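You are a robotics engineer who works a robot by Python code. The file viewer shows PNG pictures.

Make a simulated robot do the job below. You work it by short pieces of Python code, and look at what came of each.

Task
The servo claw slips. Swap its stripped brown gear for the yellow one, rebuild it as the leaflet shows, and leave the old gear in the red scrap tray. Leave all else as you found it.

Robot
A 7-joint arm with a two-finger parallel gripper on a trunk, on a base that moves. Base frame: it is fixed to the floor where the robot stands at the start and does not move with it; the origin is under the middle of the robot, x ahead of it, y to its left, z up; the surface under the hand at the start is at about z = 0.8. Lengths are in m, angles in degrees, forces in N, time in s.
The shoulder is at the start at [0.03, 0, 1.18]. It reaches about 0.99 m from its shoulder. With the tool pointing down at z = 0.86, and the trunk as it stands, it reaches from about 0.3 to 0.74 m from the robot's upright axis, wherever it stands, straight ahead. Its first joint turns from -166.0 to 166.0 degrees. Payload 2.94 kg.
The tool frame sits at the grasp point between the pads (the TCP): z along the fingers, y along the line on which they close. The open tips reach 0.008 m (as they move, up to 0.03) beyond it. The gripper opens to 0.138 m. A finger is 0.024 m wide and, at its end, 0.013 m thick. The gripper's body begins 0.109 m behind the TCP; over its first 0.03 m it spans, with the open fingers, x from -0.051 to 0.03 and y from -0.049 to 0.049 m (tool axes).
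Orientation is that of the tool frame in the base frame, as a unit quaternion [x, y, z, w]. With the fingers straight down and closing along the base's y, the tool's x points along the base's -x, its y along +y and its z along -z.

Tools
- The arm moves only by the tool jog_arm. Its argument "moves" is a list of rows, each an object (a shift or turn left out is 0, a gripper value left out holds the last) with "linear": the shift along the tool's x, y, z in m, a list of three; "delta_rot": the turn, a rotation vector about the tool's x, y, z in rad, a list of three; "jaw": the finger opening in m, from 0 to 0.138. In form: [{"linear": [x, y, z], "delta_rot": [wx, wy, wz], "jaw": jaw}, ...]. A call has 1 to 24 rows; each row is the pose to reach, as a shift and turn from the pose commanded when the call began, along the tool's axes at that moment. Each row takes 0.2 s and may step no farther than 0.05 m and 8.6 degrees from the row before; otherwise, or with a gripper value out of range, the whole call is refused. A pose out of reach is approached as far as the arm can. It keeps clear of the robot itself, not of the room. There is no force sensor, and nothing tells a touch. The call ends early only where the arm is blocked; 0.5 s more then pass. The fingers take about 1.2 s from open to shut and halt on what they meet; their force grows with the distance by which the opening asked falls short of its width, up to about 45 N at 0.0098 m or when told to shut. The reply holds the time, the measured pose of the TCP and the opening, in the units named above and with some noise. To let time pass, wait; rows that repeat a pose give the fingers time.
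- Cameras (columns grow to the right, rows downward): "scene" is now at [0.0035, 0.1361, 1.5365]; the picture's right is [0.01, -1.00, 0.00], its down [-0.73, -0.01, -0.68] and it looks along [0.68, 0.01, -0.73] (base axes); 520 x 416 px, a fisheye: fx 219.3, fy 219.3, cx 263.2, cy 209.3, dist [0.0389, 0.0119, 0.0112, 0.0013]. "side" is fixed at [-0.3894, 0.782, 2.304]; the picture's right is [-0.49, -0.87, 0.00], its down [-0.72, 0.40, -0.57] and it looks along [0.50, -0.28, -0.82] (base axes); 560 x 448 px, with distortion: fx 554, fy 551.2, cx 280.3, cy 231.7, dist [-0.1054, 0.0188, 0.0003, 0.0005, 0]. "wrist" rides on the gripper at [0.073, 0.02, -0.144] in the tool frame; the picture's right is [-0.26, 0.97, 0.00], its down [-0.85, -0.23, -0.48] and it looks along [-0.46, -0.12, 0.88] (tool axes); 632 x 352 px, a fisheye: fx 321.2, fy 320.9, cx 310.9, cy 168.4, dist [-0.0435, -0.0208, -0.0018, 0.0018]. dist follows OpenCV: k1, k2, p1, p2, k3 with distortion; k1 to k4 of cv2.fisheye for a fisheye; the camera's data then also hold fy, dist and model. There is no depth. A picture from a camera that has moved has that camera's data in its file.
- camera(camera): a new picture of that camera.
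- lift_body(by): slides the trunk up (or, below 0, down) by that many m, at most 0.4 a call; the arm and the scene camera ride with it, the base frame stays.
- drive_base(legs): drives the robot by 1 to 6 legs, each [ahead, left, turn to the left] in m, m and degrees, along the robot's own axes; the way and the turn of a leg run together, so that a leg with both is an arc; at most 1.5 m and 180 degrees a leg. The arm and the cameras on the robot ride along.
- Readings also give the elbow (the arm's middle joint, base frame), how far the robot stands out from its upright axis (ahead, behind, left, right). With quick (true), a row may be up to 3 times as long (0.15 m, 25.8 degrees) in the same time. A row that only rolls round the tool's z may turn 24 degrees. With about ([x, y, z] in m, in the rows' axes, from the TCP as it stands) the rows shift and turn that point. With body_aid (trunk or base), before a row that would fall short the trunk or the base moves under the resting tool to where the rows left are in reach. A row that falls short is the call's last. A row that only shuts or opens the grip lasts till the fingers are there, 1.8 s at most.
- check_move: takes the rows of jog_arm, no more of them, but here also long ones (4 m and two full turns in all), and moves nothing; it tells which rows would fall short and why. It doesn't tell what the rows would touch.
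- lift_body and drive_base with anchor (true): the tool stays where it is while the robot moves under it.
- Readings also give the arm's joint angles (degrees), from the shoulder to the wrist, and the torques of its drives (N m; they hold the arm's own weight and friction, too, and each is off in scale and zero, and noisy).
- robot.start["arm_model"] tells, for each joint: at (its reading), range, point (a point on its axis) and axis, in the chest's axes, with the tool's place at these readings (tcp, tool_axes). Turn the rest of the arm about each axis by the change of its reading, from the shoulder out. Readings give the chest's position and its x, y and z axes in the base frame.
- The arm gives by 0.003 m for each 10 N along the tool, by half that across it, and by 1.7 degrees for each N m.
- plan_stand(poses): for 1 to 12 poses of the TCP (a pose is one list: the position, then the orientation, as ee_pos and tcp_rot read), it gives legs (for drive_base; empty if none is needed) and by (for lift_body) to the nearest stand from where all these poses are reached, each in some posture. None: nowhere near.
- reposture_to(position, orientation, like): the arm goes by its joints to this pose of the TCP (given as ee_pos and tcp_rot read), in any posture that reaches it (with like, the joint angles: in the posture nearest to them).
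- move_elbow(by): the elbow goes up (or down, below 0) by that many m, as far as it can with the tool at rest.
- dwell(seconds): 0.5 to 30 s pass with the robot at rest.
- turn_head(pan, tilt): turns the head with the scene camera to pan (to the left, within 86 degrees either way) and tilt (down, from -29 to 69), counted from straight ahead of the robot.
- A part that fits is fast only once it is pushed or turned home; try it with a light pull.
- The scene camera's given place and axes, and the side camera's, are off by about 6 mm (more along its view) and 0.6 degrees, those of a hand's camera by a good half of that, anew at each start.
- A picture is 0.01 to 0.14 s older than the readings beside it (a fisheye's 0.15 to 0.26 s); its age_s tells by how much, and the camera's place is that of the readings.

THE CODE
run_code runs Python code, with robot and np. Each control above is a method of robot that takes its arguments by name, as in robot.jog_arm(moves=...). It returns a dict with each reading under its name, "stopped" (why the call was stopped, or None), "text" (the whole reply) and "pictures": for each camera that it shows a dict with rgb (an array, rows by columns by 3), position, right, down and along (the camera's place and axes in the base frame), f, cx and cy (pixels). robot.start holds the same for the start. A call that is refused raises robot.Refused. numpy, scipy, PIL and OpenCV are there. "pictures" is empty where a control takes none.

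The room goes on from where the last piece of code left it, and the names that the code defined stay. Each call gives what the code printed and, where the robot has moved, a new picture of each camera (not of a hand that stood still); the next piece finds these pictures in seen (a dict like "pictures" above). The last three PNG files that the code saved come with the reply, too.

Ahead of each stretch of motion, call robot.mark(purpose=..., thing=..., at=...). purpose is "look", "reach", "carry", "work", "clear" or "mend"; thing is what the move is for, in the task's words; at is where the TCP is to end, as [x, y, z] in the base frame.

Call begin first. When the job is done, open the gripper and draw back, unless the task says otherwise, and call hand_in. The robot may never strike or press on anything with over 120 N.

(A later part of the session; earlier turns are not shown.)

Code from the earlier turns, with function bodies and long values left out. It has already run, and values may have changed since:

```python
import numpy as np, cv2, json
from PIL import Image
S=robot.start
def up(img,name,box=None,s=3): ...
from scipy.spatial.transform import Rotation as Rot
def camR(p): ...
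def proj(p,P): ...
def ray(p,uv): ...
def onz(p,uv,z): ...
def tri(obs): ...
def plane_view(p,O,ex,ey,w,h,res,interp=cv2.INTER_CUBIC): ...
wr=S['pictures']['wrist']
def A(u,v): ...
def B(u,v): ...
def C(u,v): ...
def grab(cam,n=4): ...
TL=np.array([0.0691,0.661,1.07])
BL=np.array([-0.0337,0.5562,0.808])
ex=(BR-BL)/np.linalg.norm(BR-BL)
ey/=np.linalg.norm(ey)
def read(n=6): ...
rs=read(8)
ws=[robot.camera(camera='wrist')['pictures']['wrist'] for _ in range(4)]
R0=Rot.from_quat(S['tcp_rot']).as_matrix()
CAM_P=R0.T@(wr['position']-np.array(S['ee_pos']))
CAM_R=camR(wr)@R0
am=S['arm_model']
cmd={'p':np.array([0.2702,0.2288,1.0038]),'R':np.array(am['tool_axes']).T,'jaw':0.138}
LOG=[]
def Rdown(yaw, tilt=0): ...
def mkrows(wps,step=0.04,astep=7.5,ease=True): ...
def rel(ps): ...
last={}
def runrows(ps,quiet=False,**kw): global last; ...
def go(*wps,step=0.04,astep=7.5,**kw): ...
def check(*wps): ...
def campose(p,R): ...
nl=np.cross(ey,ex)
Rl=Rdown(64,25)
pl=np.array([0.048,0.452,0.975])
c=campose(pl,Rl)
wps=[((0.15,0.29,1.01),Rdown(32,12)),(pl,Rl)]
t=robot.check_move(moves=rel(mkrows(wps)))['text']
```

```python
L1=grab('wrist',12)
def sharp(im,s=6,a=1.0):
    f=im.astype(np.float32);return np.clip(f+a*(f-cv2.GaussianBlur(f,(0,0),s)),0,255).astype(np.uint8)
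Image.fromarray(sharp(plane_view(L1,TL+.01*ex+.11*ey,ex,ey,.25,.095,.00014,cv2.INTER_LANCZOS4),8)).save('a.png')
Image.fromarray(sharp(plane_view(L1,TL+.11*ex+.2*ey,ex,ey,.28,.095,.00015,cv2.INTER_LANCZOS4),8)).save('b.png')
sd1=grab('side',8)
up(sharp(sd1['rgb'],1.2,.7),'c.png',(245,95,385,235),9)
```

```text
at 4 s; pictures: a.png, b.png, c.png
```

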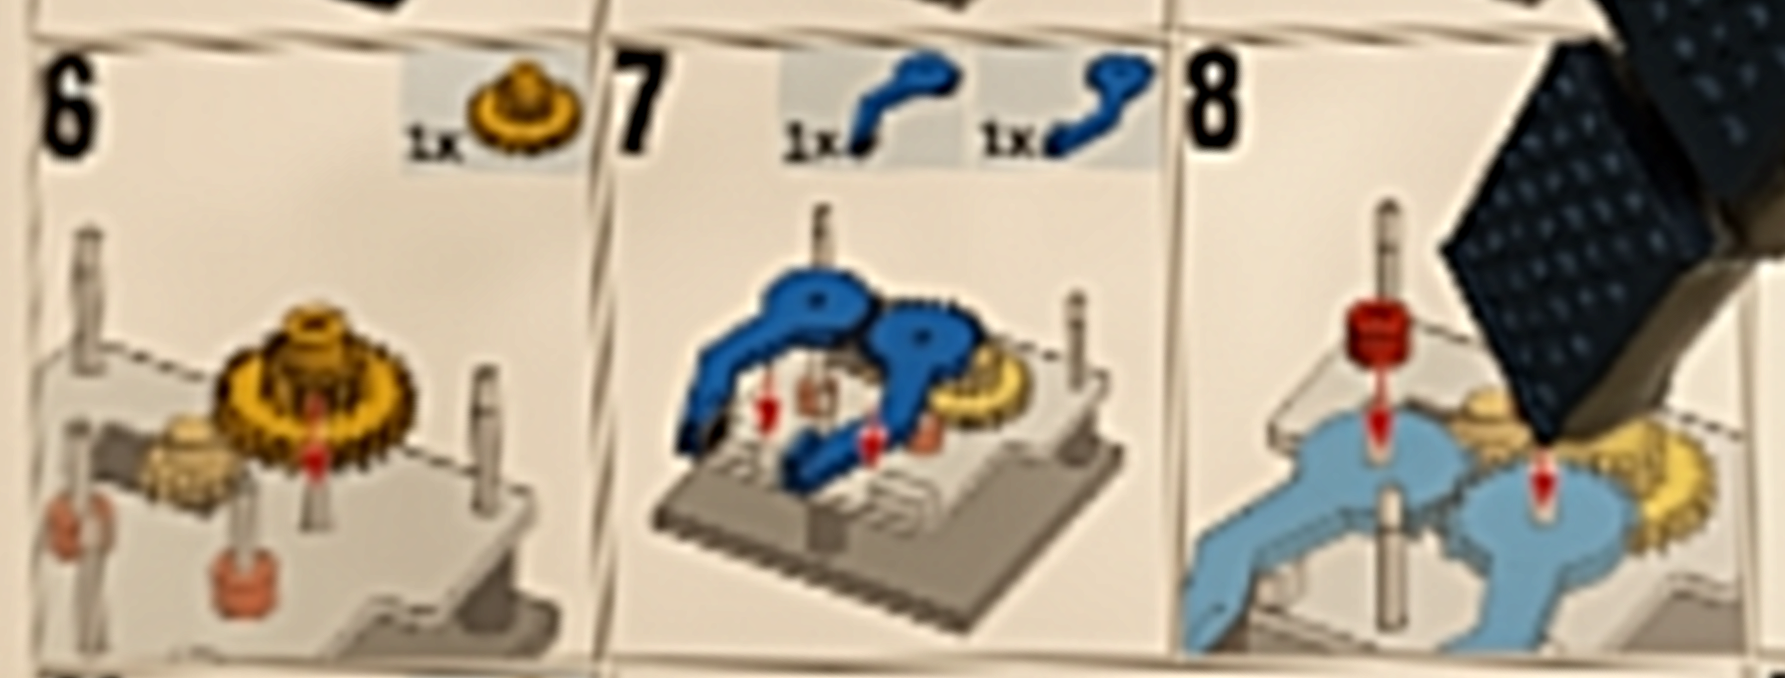

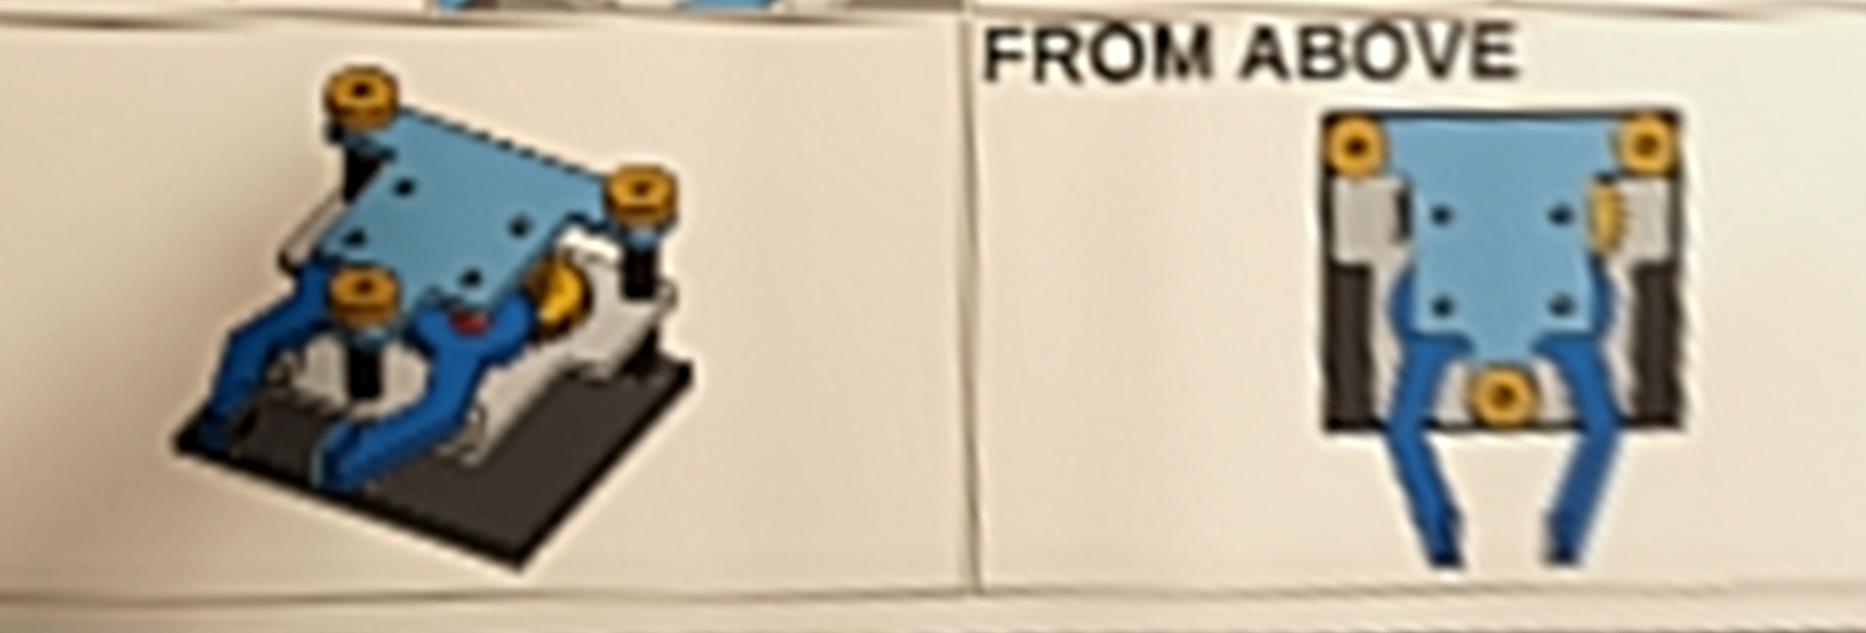

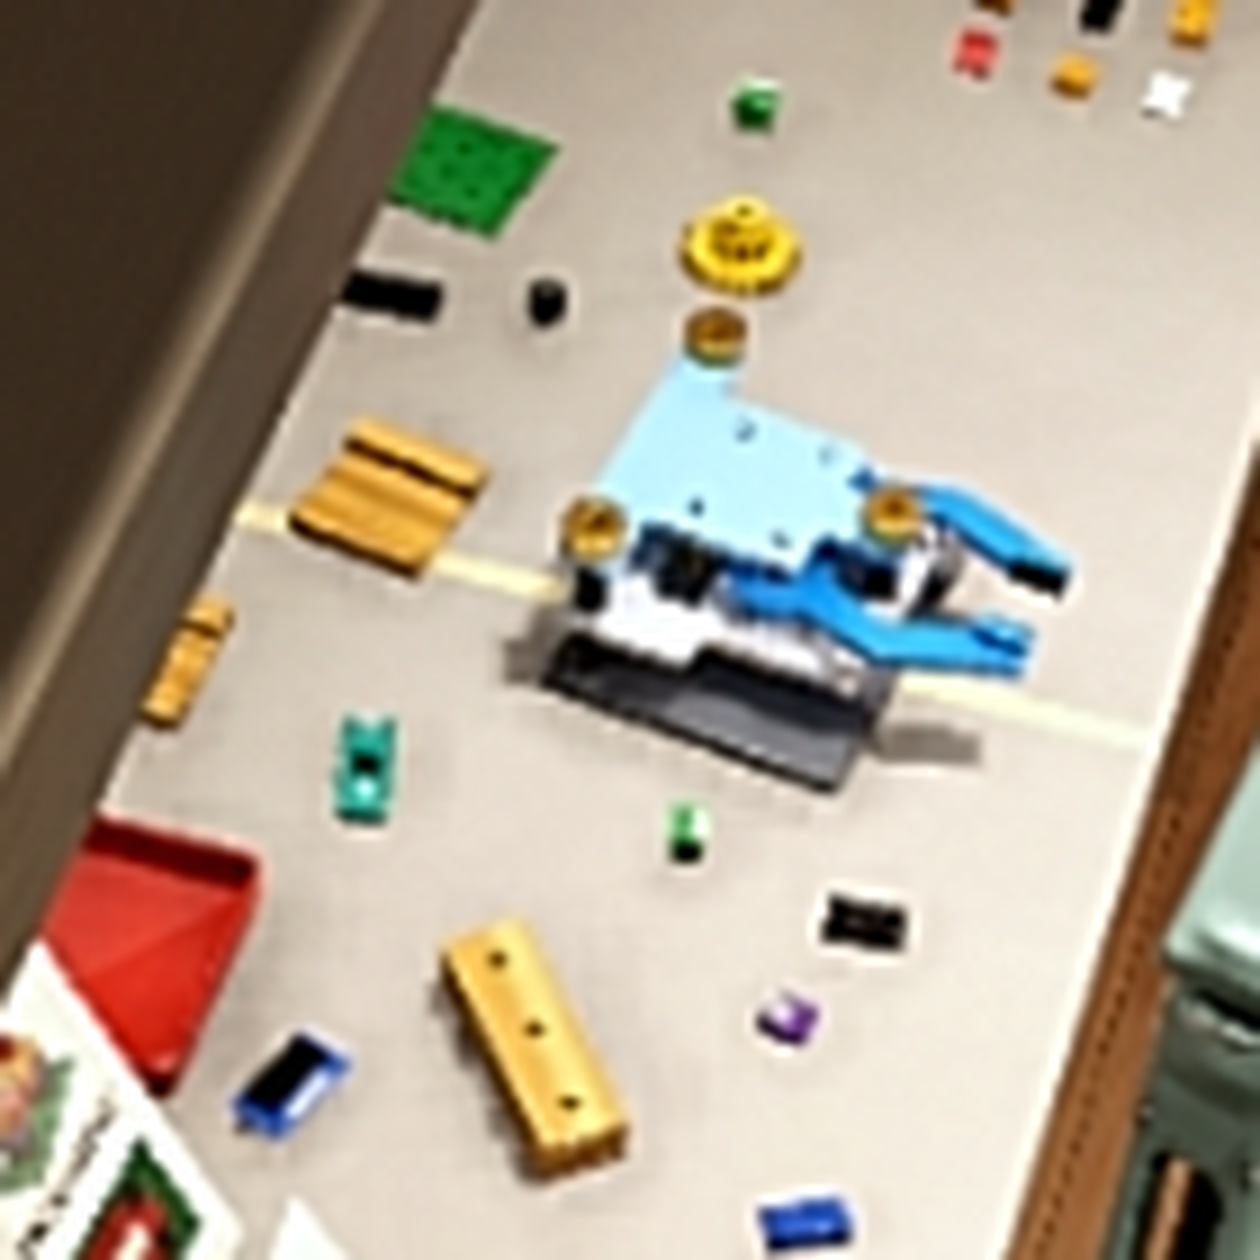

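```python
wps=[((0.17,0.31,1.02),Rdown(40,12)),((0.31,0.18,1.03),Rdown(20,4)),((0.42,0.0,1.02),Rdown(0,0))]
print('min clear',min(nl@(p+R@[0,s*.095,z]-BL) for p,R,j in mkrows(wps)[:14] for s in(-1,1) for z in(.01,-.05)))
t=robot.check_move(moves=rel(mkrows(wps)))['text'];print(t)
if 'every row is in reach' in t:
    robot.mark(purpose='reach',thing='the servo claw',at=[0.63,-0.07,1.02])
    r=go(*wps)
    if not r['stopped']:
        th=np.radians(42.4);M=np.array([[np.sin(th),-(1-np.cos(th))],[1-np.cos(th),np.sin(th)]])/th
        al=np.linalg.solve(M,[0.322,-0.352]);print(al)
        r=robot.drive_base(legs=[[float(al[0]),float(al[1]),42.4]]);print(r['text'])
        last=r
```

```text
min clear 0.07704256120872544
every row is in reach
t 7.8 pos [0.421, -0.0007, 1.0205] err mm [ 1.  -0.7  0.5] deg [ 0.11  0.23 -0.  ] w 0.1382 q [59.2, 34.7, 73.4, 121.3, -41.3, 55.6, 37.3] tq [0.81, -12.51, 2.67, -6.21, -0.04, -0.09, 0.17] stopped None
[ 0.1769 -0.4549]
time_s: 12.4
ee_pos: [0.6325, -0.0742, 1.0224]
tcp_rot: [-0.357, 0.934, -0.001, 0.0]
width: 0.1382
joint angles: [59.3, 34.4, 73.5, 121.5, -41.3, 55.5, 37.5]
joint torques: [0.61, -12.39, 2.31, -6.42, -0.04, -0.03, 0.17]
elbow: [0.5535, -0.3659, 1.4709]
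trunk travel left (down, up): [-0.4, 0.054]
robot x, y, heading: [0.3236, -0.3573, 42.0]
stands out: [0.472, 0.283, 0.283, 0.283]
chest position: [0.3199, -0.3538, 1.1791]
chest axes: [[0.746, 0.6659, 0.0001], [-0.6659, 0.746, -0.0001], [-0.0002, 0.0, 1.0]]
head pan, tilt: [0.7, 47.2]
at 12 s; pictures: scene, wrist, side
```

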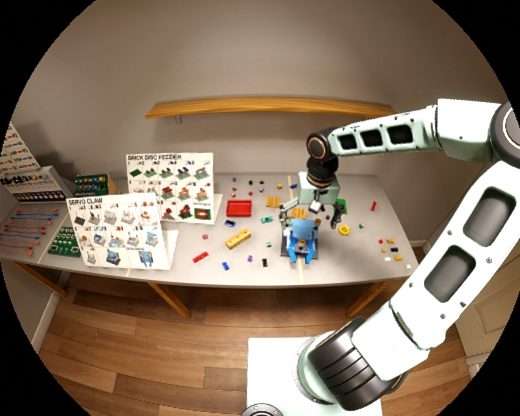

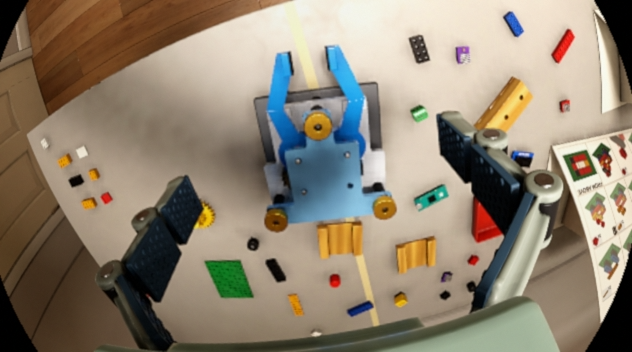

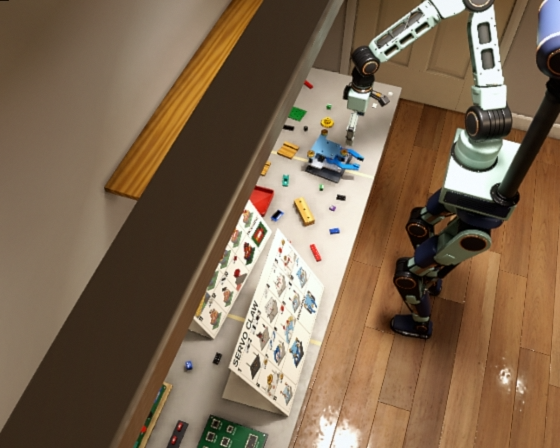

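```python
cmd['R']=Rdown(41.8);cmd['p']=np.array([0.6328,-0.0741,1.0212]);LOG.clear()
VIEWS={}
def shot(name,n=8):
    p=grab('wrist',n);c=campose(cmd['p'],cmd['R']);c['rgb']=p['rgb'];c['meas']={k:p[k] for k in('position','right','down','along')};c['tp']=cmd['p'].copy();c['tR']=cmd['R'].copy();VIEWS[name]=c;return c
v=shot('v1');sc1=grab('scene',8)
YAW=41.8;EN=np.array([np.cos(np.radians(YAW)),np.sin(np.radians(YAW)),0]);EL=np.array([-EN[1],EN[0],0]);EZ=np.array([0,0,1.]);O=np.array([0.32,-0.354,0])
def W(n,l,z): return O+n*EN+l*EL+z*EZ
def toW(P): P=np.array(P)-O;return np.stack([P@EN,P@EL,P@EZ],-1)
from PIL import ImageDraw
def top(p,name,n0,n1,l0,l1,z,res,grid=.01,sh=.7,marks=(),gam=1):
    im=plane_view(p,W(n1,l1,z),-EL,-EN,l1-l0,n1-n0,res,cv2.INTER_LANCZOS4)
    if sh: im=sharp(im,0.0008/res,sh)
    if gam!=1: im=(255*(im/255.)**gam).astype(np.uint8)
    I=Image.fromarray(im);d=ImageDraw.Draw(I)
    if grid:
        for n in np.arange(np.ceil(n0/grid),n1/grid)*grid:
            y=(n1-n)/res;d.line([(0,y),(12,y)],fill=(255,0,255));d.text((14,y-5),'%.0f'%(n*1000),fill=(255,0,255))
            for l in np.arange(np.ceil(l0/grid),l1/grid)*grid:
                x=(l1-l)/res;d.line([(x-2,y),(x+2,y)],fill=(255,0,255));d.line([(x,y-2),(x,y+2)],fill=(255,0,255))
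        for l in np.arange(np.ceil(l0/grid),l1/grid)*grid:
            x=(l1-l)/res;d.line([(x,0),(x,12)],fill=(255,0,255));d.text((x-8,14),'%.0f'%(l*1000),fill=(255,0,255))
    for m in marks:
        x=(l1-m[1])/res;y=(n1-m[0])/res;r=m[2]/res;d.ellipse([x-r,y-r,x+r,y+r],outline=(0,255,0))
    if name: I.save(name)
    return I
def zoom(p,name,box,s=8,rot=False,gam=1,pts=None):
    im=p['rgb'][box[1]:box[3],box[0]:box[2]];im=cv2.resize(im,None,fx=s,fy=s,interpolation=cv2.INTER_LANCZOS4);im=sharp(im,s*1.0,.6)
    if gam!=1: im=(255*(im/255.)**gam).astype(np.uint8)
    I=Image.fromarray(im);d=ImageDraw.Draw(I)
    for u in range(-(-box[0]//10)*10,box[2],10):
        x=(u-box[0]+.5)*s;d.line([(x,0),(x,8)],fill=(255,0,255));d.text((x-8,10),str(u),fill=(255,0,255))
    for u in range(-(-box[1]//10)*10,box[3],10):
        y=(u-box[1]+.5)*s;d.line([(0,y),(8,y)],fill=(255,0,255));d.text((10,y-5),str(u),fill=(255,0,255))
    if pts is not None:
        for u,w in pts:
            x=(u-box[0]+.5)*s-.5;y=(w-box[1]+.5)*s-.5;d.ellipse([x-1,y-1,x+1,y+1],fill=(0,255,0))
    if name: I.save(name)
    return I
top(v,'a.png',.32,.8,-.33,.33,.8,.0004,.05)
zoom(v,'b.png',(235,35,415,265),6)
zoom(sc1,'c.png',(215,170,375,275),9)
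```

```text
at 12 s; pictures: a.png, b.png, c.png
```

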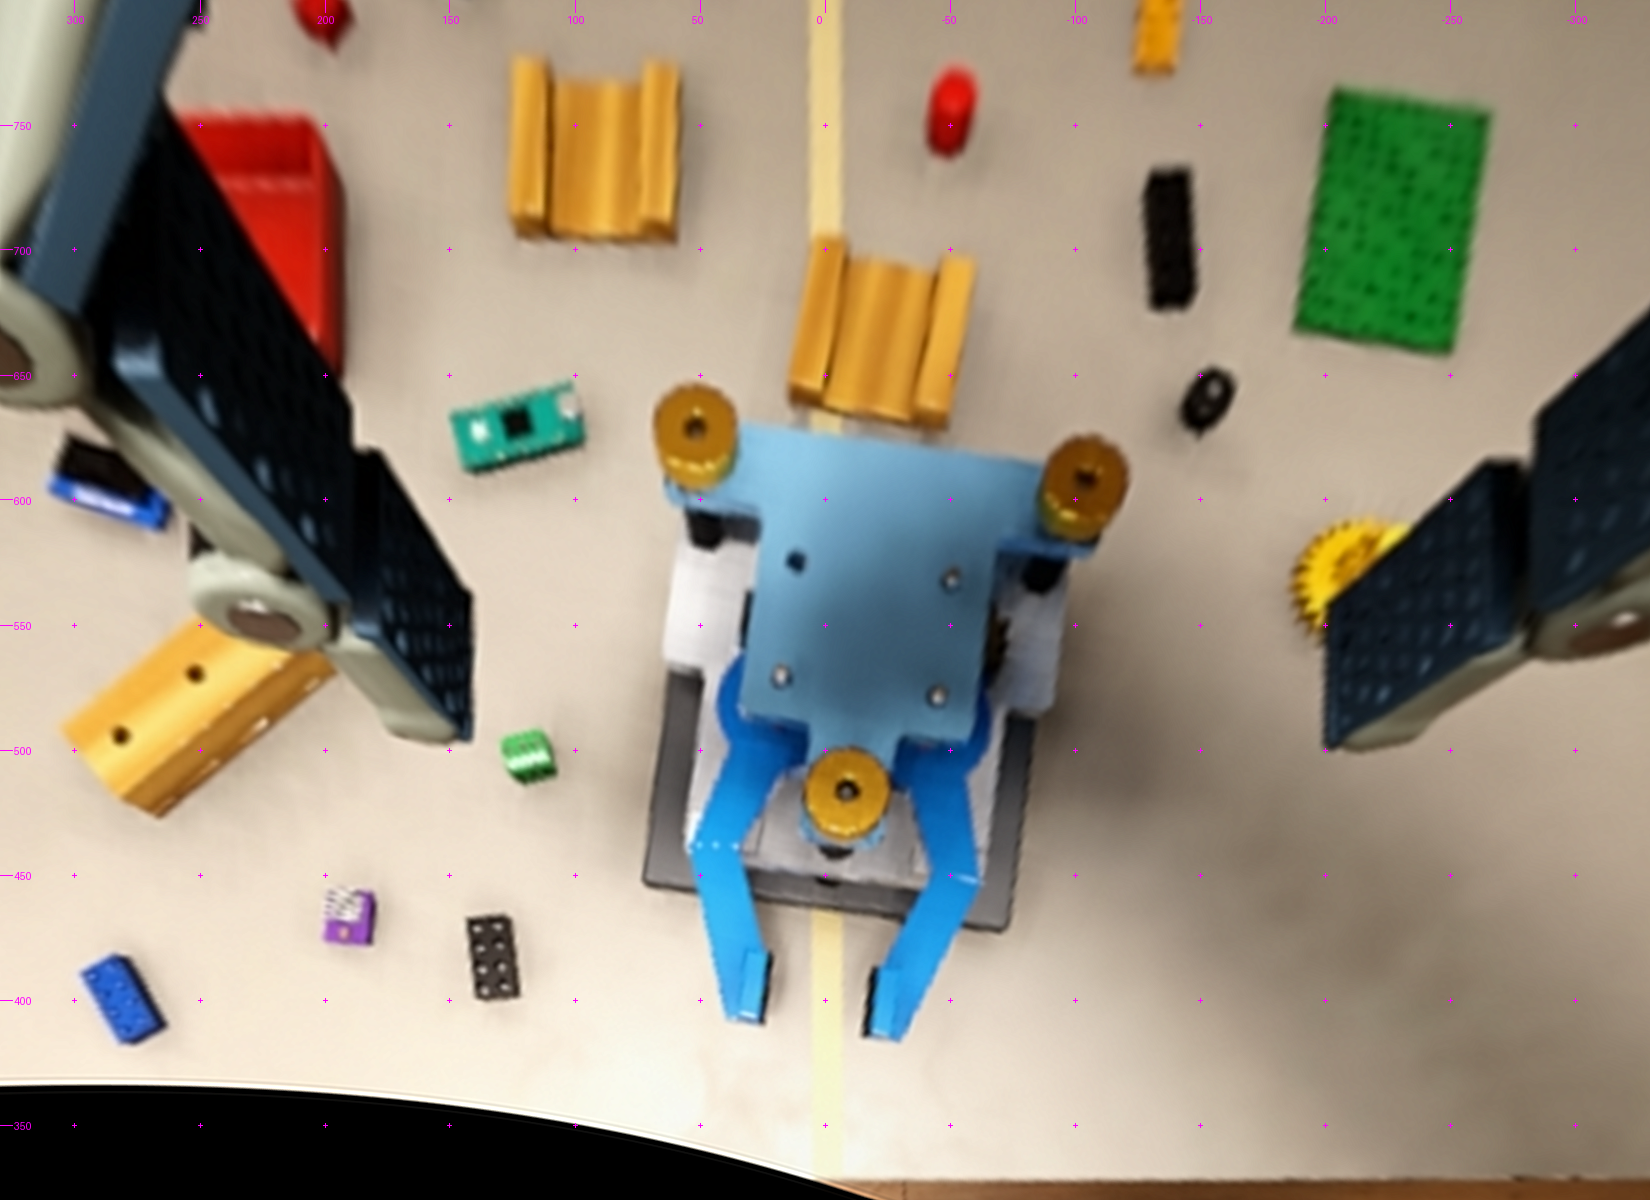

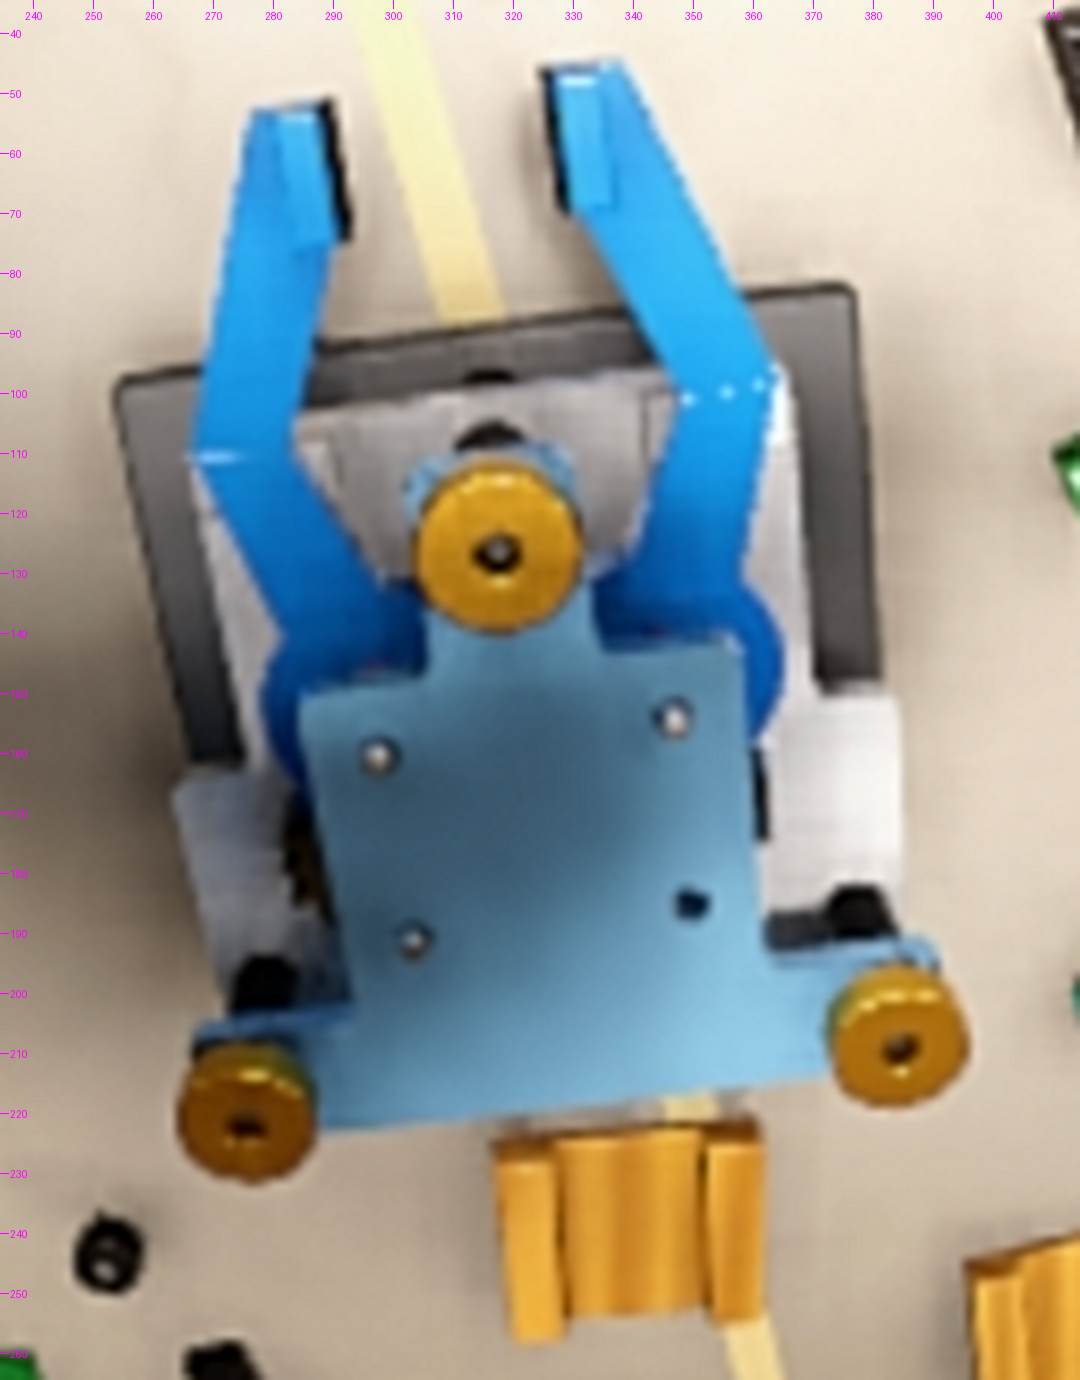

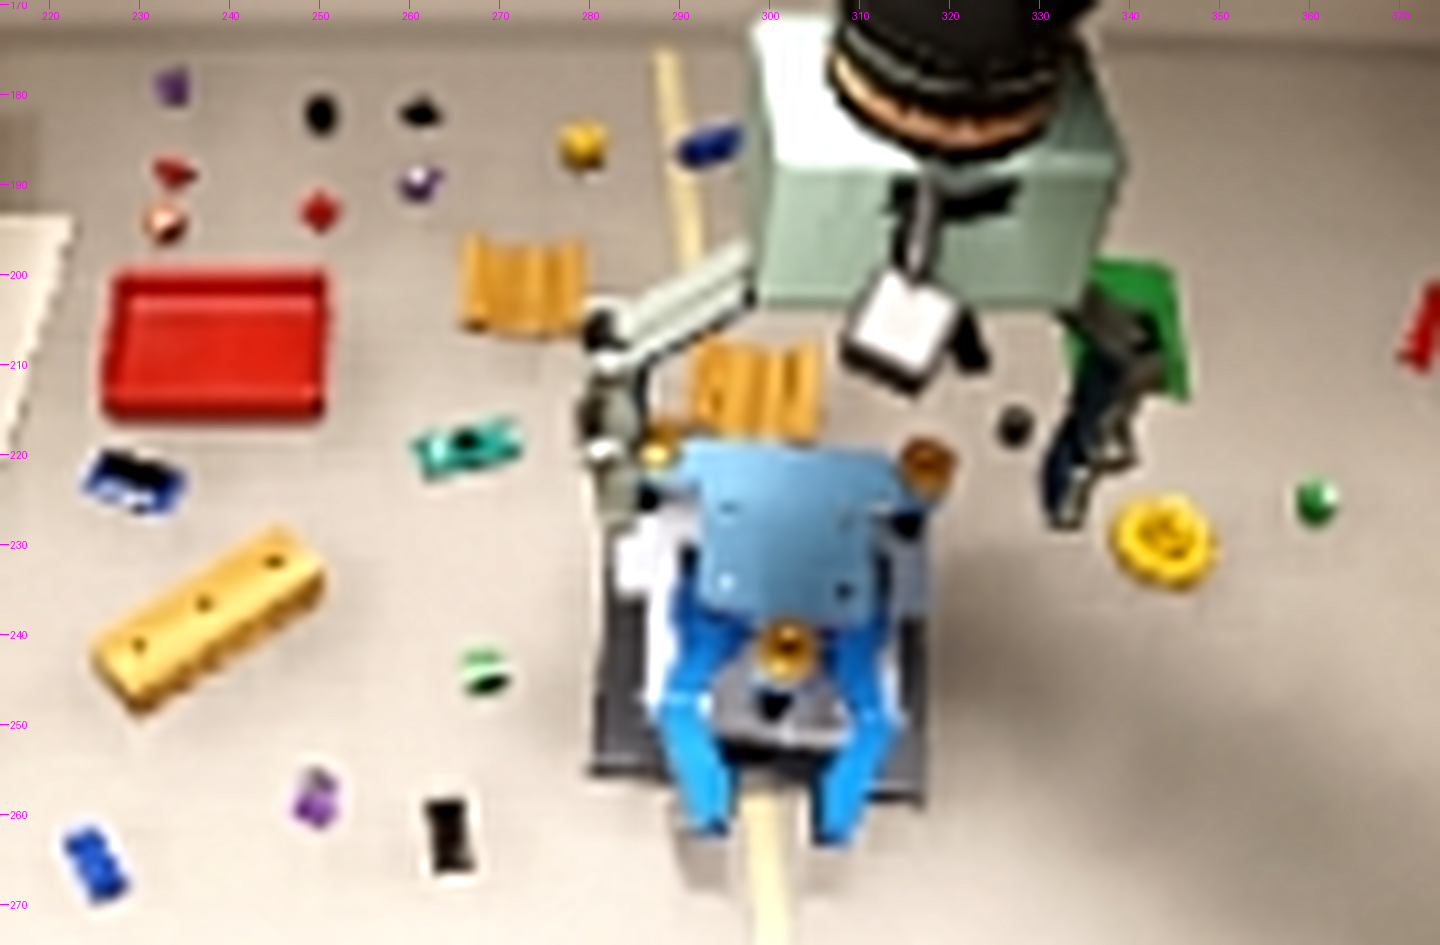

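```python
for n,a,b,c in[('front',(317.5,126.7),(302,241),(245+897/9-.5,95+508/9-.5)),('BR',(275.6,221.5),(317.5,220.6),(245+716/9-.5,95+328/9-.5)),('BL',(384.5,209),None,(245+595/9-.5,95+522/9-.5))]:
    o=[(v,a),(sd1,c)]+([(sc1,b)] if b else [])
    X,e=tri(o);print(n,toW(X),e,[toW(onz(v,a,z))[0] for z in(.885,.895)])
I1=zoom(L1,None,(150,165,220,255),9,gam=.6);I2=zoom(L1,None,(425,100,495,190),9,gam=.6)
I=Image.new('RGB',(1260,810));I.paste(I1,(0,0));I.paste(I2,(630,0));I.save('a.png')
I1=zoom(v,None,(150,165,220,255),9,gam=.6);I2=zoom(v,None,(425,100,495,190),9,gam=.6)
I=Image.new('RGB',(1260,810));I.paste(I1,(0,0));I.paste(I2,(630,0));I.save('b.png')
ct=campose(np.zeros(3),np.eye(3))
print(proj(ct,[[x,y,.008] for y in(-.069,.069) for x in(.012,-.012)]))
```

```text
front [ 0.4512 -0.0005  0.8861] [1.5, 0.7, 1.3] [array([ 0.4519, -0.0021,  0.885 ]), array([ 0.4482, -0.0013,  0.895 ])]
BR [ 0.545  -0.0717  0.8875] [2.3, 1.9, 1.9] [array([ 0.5466, -0.0749,  0.885 ]), array([ 0.5395, -0.0715,  0.895 ])]
BL [0.5595 0.0449 0.887 ] [1.6, 1.6] [array([0.5628, 0.0444, 0.885 ]), array([0.5551, 0.0435, 0.895 ])]
[[188.1736 168.3099]
 [204.946  202.4265]
 [433.1061 105.9243]
 [437.6934 146.4834]]
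at 12 s; pictures: a.png, b.png
```

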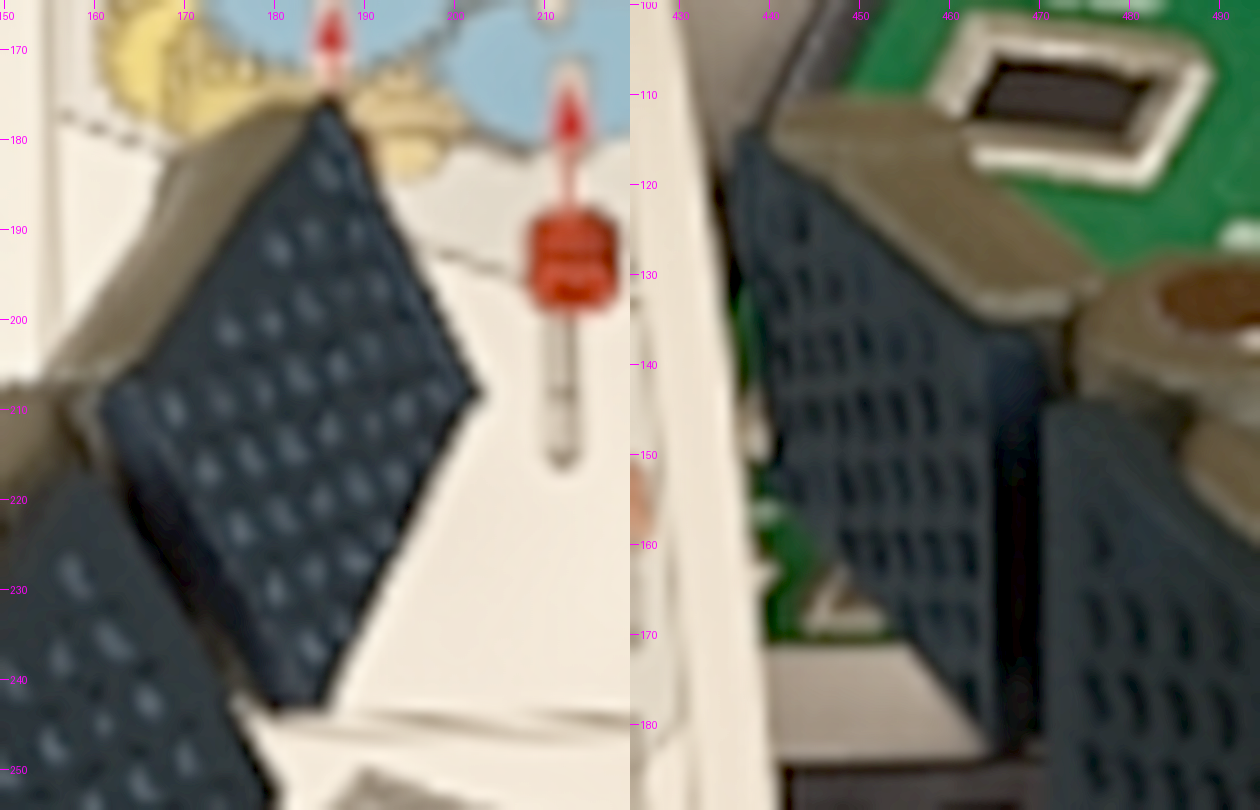

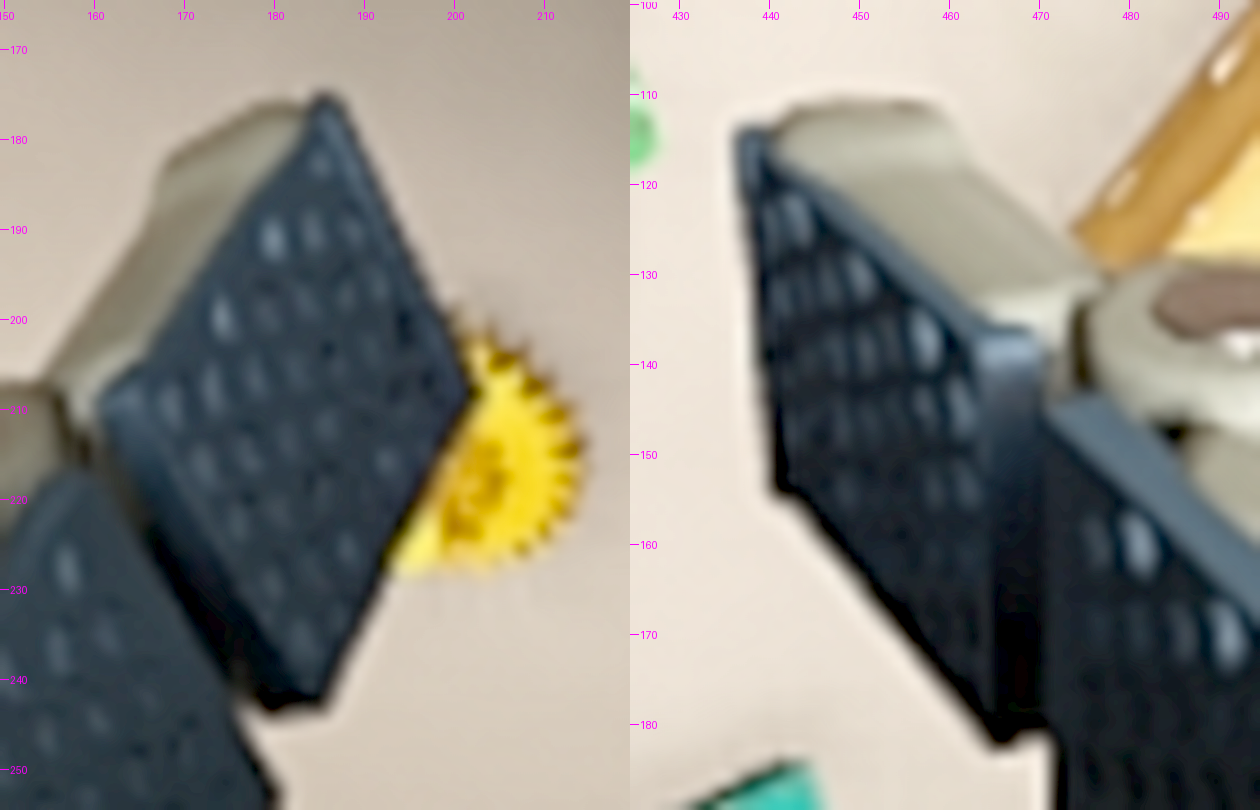

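```python
def RW(yaw,tilt=0): return Rdown(YAW+yaw,tilt)
wps=[(W(.445,0,.975),RW(-62),.09),(W(.451,-.0005,.935),RW(-122),.05)]
t=robot.check_move(moves=rel(mkrows(wps,astep=8.4)))['text'];print(t)
if 'every row is in reach' in t:
    robot.mark(purpose='reach',thing='front thumb nut of the claw',at=list(W(.451,0,.905)))
    go(wps[0],astep=8.4);v2=shot('v2')
    go(wps[1],astep=8.4);v3=shot('v3')
    zoom(v2,'a.png',(150,20,470,320),4);zoom(v3,'b.png',(150,20,470,320),4)
```

```text
every row is in reach
t 14.5 pos [0.6525, -0.0584, 0.9752] err mm [ 0.8 -1.   0.2] deg [ 0.11 -0.02 -0.19] w 0.0902 q [41.7, 31.9, 50.5, 118.6, -35.0, 45.3, 92.3] tq [0.71, -14.95, 1.46, -6.22, -0.09, -0.22, 0.11] stopped None
t 16.5 pos [0.6573, -0.0549, 0.9363] err mm [ 0.8 -1.1  1.3] deg [-0.06 -0.25 -0.14] w 0.0495 q [27.2, 32.2, 32.4, 118.5, -28.7, 37.0, 146.8] tq [0.92, -18.02, 1.13, -5.67, -0.01, -0.25, 0.1] stopped None
at 16 s; pictures: scene, wrist, side, a.png, b.png
```

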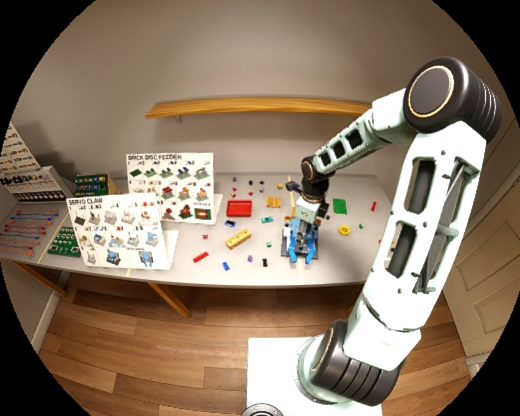

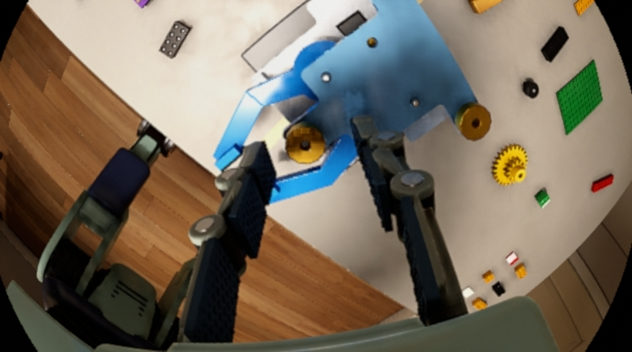

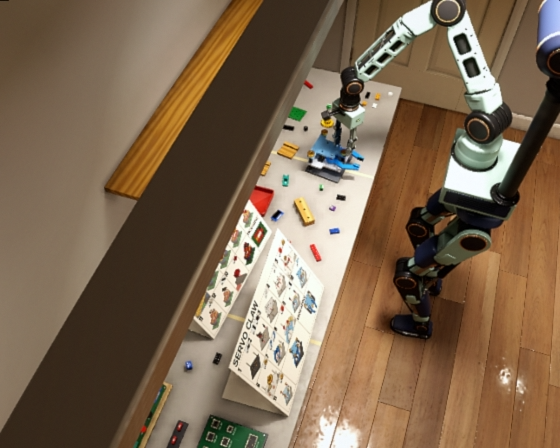

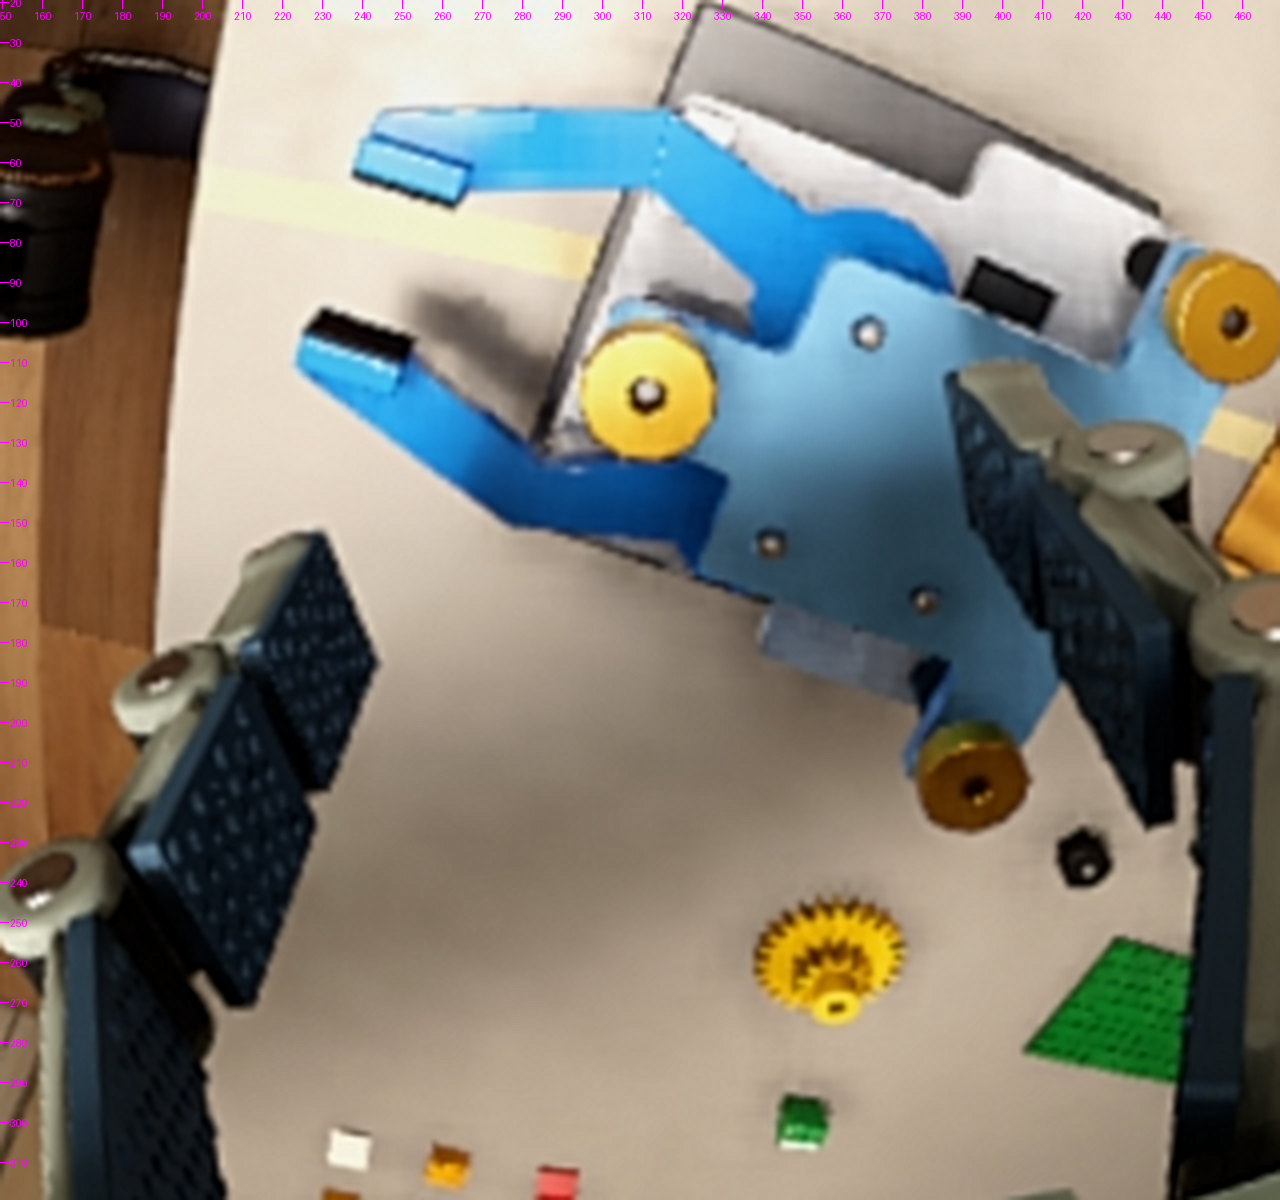

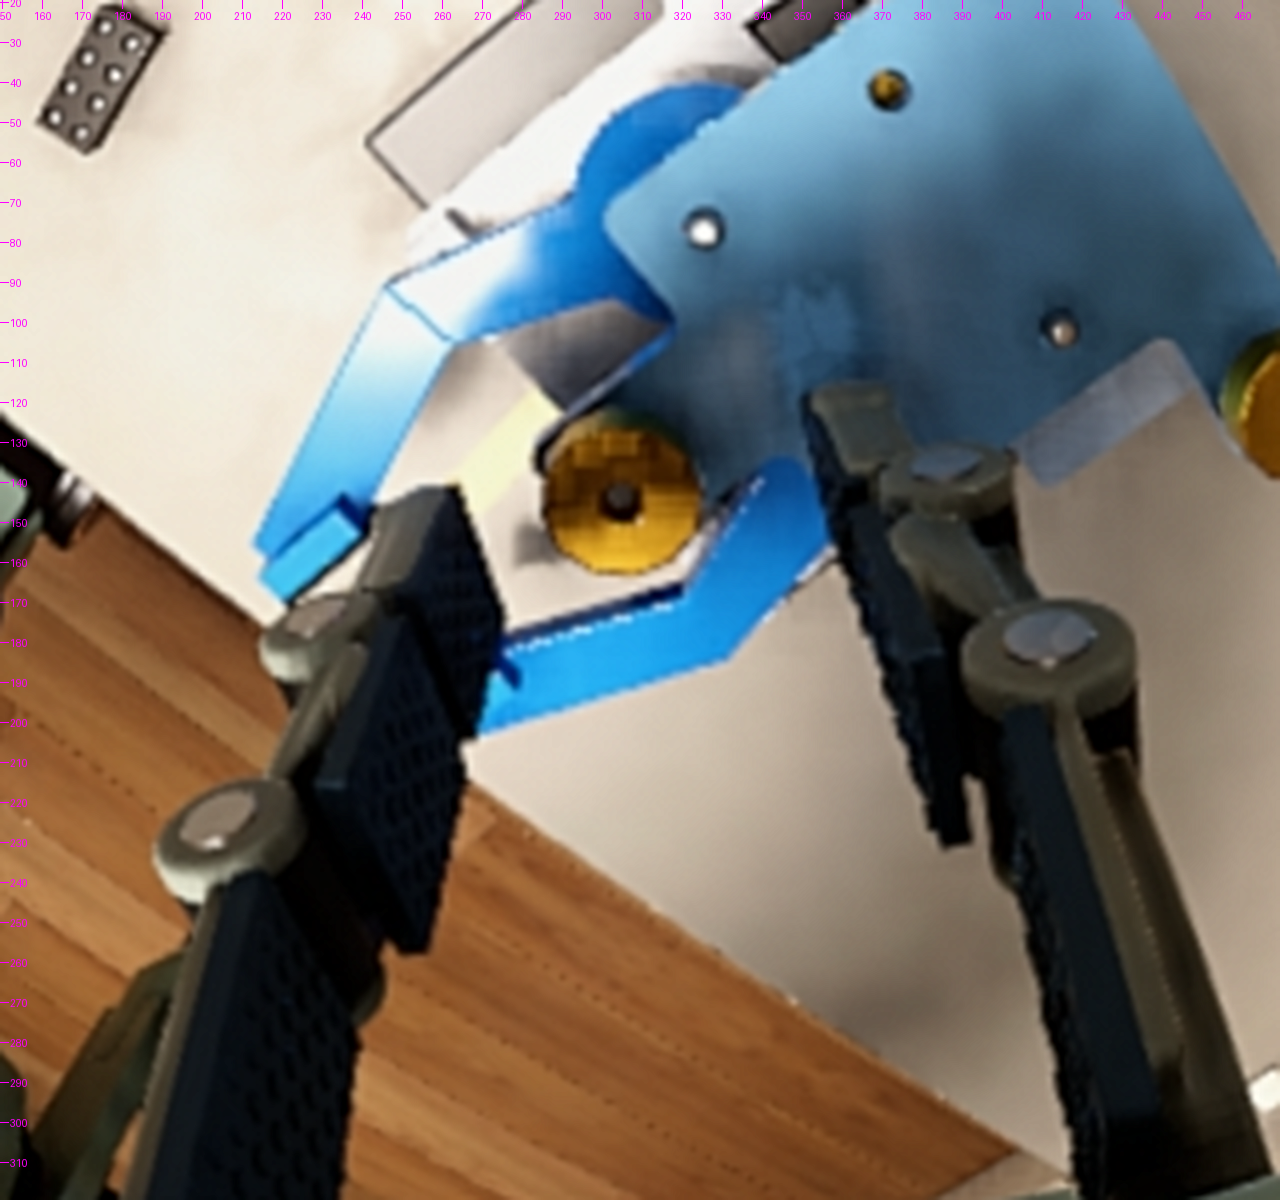

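```python
from scipy.optimize import least_squares
CAM_P0=CAM_P.copy();CAM_R0=Rot.from_matrix(CAM_R).as_matrix()
I=Image.new('RGB',(1600,1200))
zoom(v2,'a.png',(215,170,520,345),5);zoom(v3,'b.png',(440,0,632,320),4);zoom(v,'c.png',(25,120,330,335),5)
for nm,vv in VIEWS.items():
    m=vv['meas'];print(nm,(m['position']-vv['position'])*1000,np.degrees(Rot.from_matrix(camR(m).T@camR(vv)).as_rotvec()))
```

```text
v1 [-0.343  -0.0573  1.2169] [-0.1415 -0.2801  0.1704]
v2 [ 1.7263 -0.1259 -0.2831] [-0.1215 -0.1208  0.0988]
v3 [ 1.6331 -0.7519  2.0169] [-0.1905 -0.0484  0.0325]
at 16 s; pictures: a.png, b.png, c.png
```

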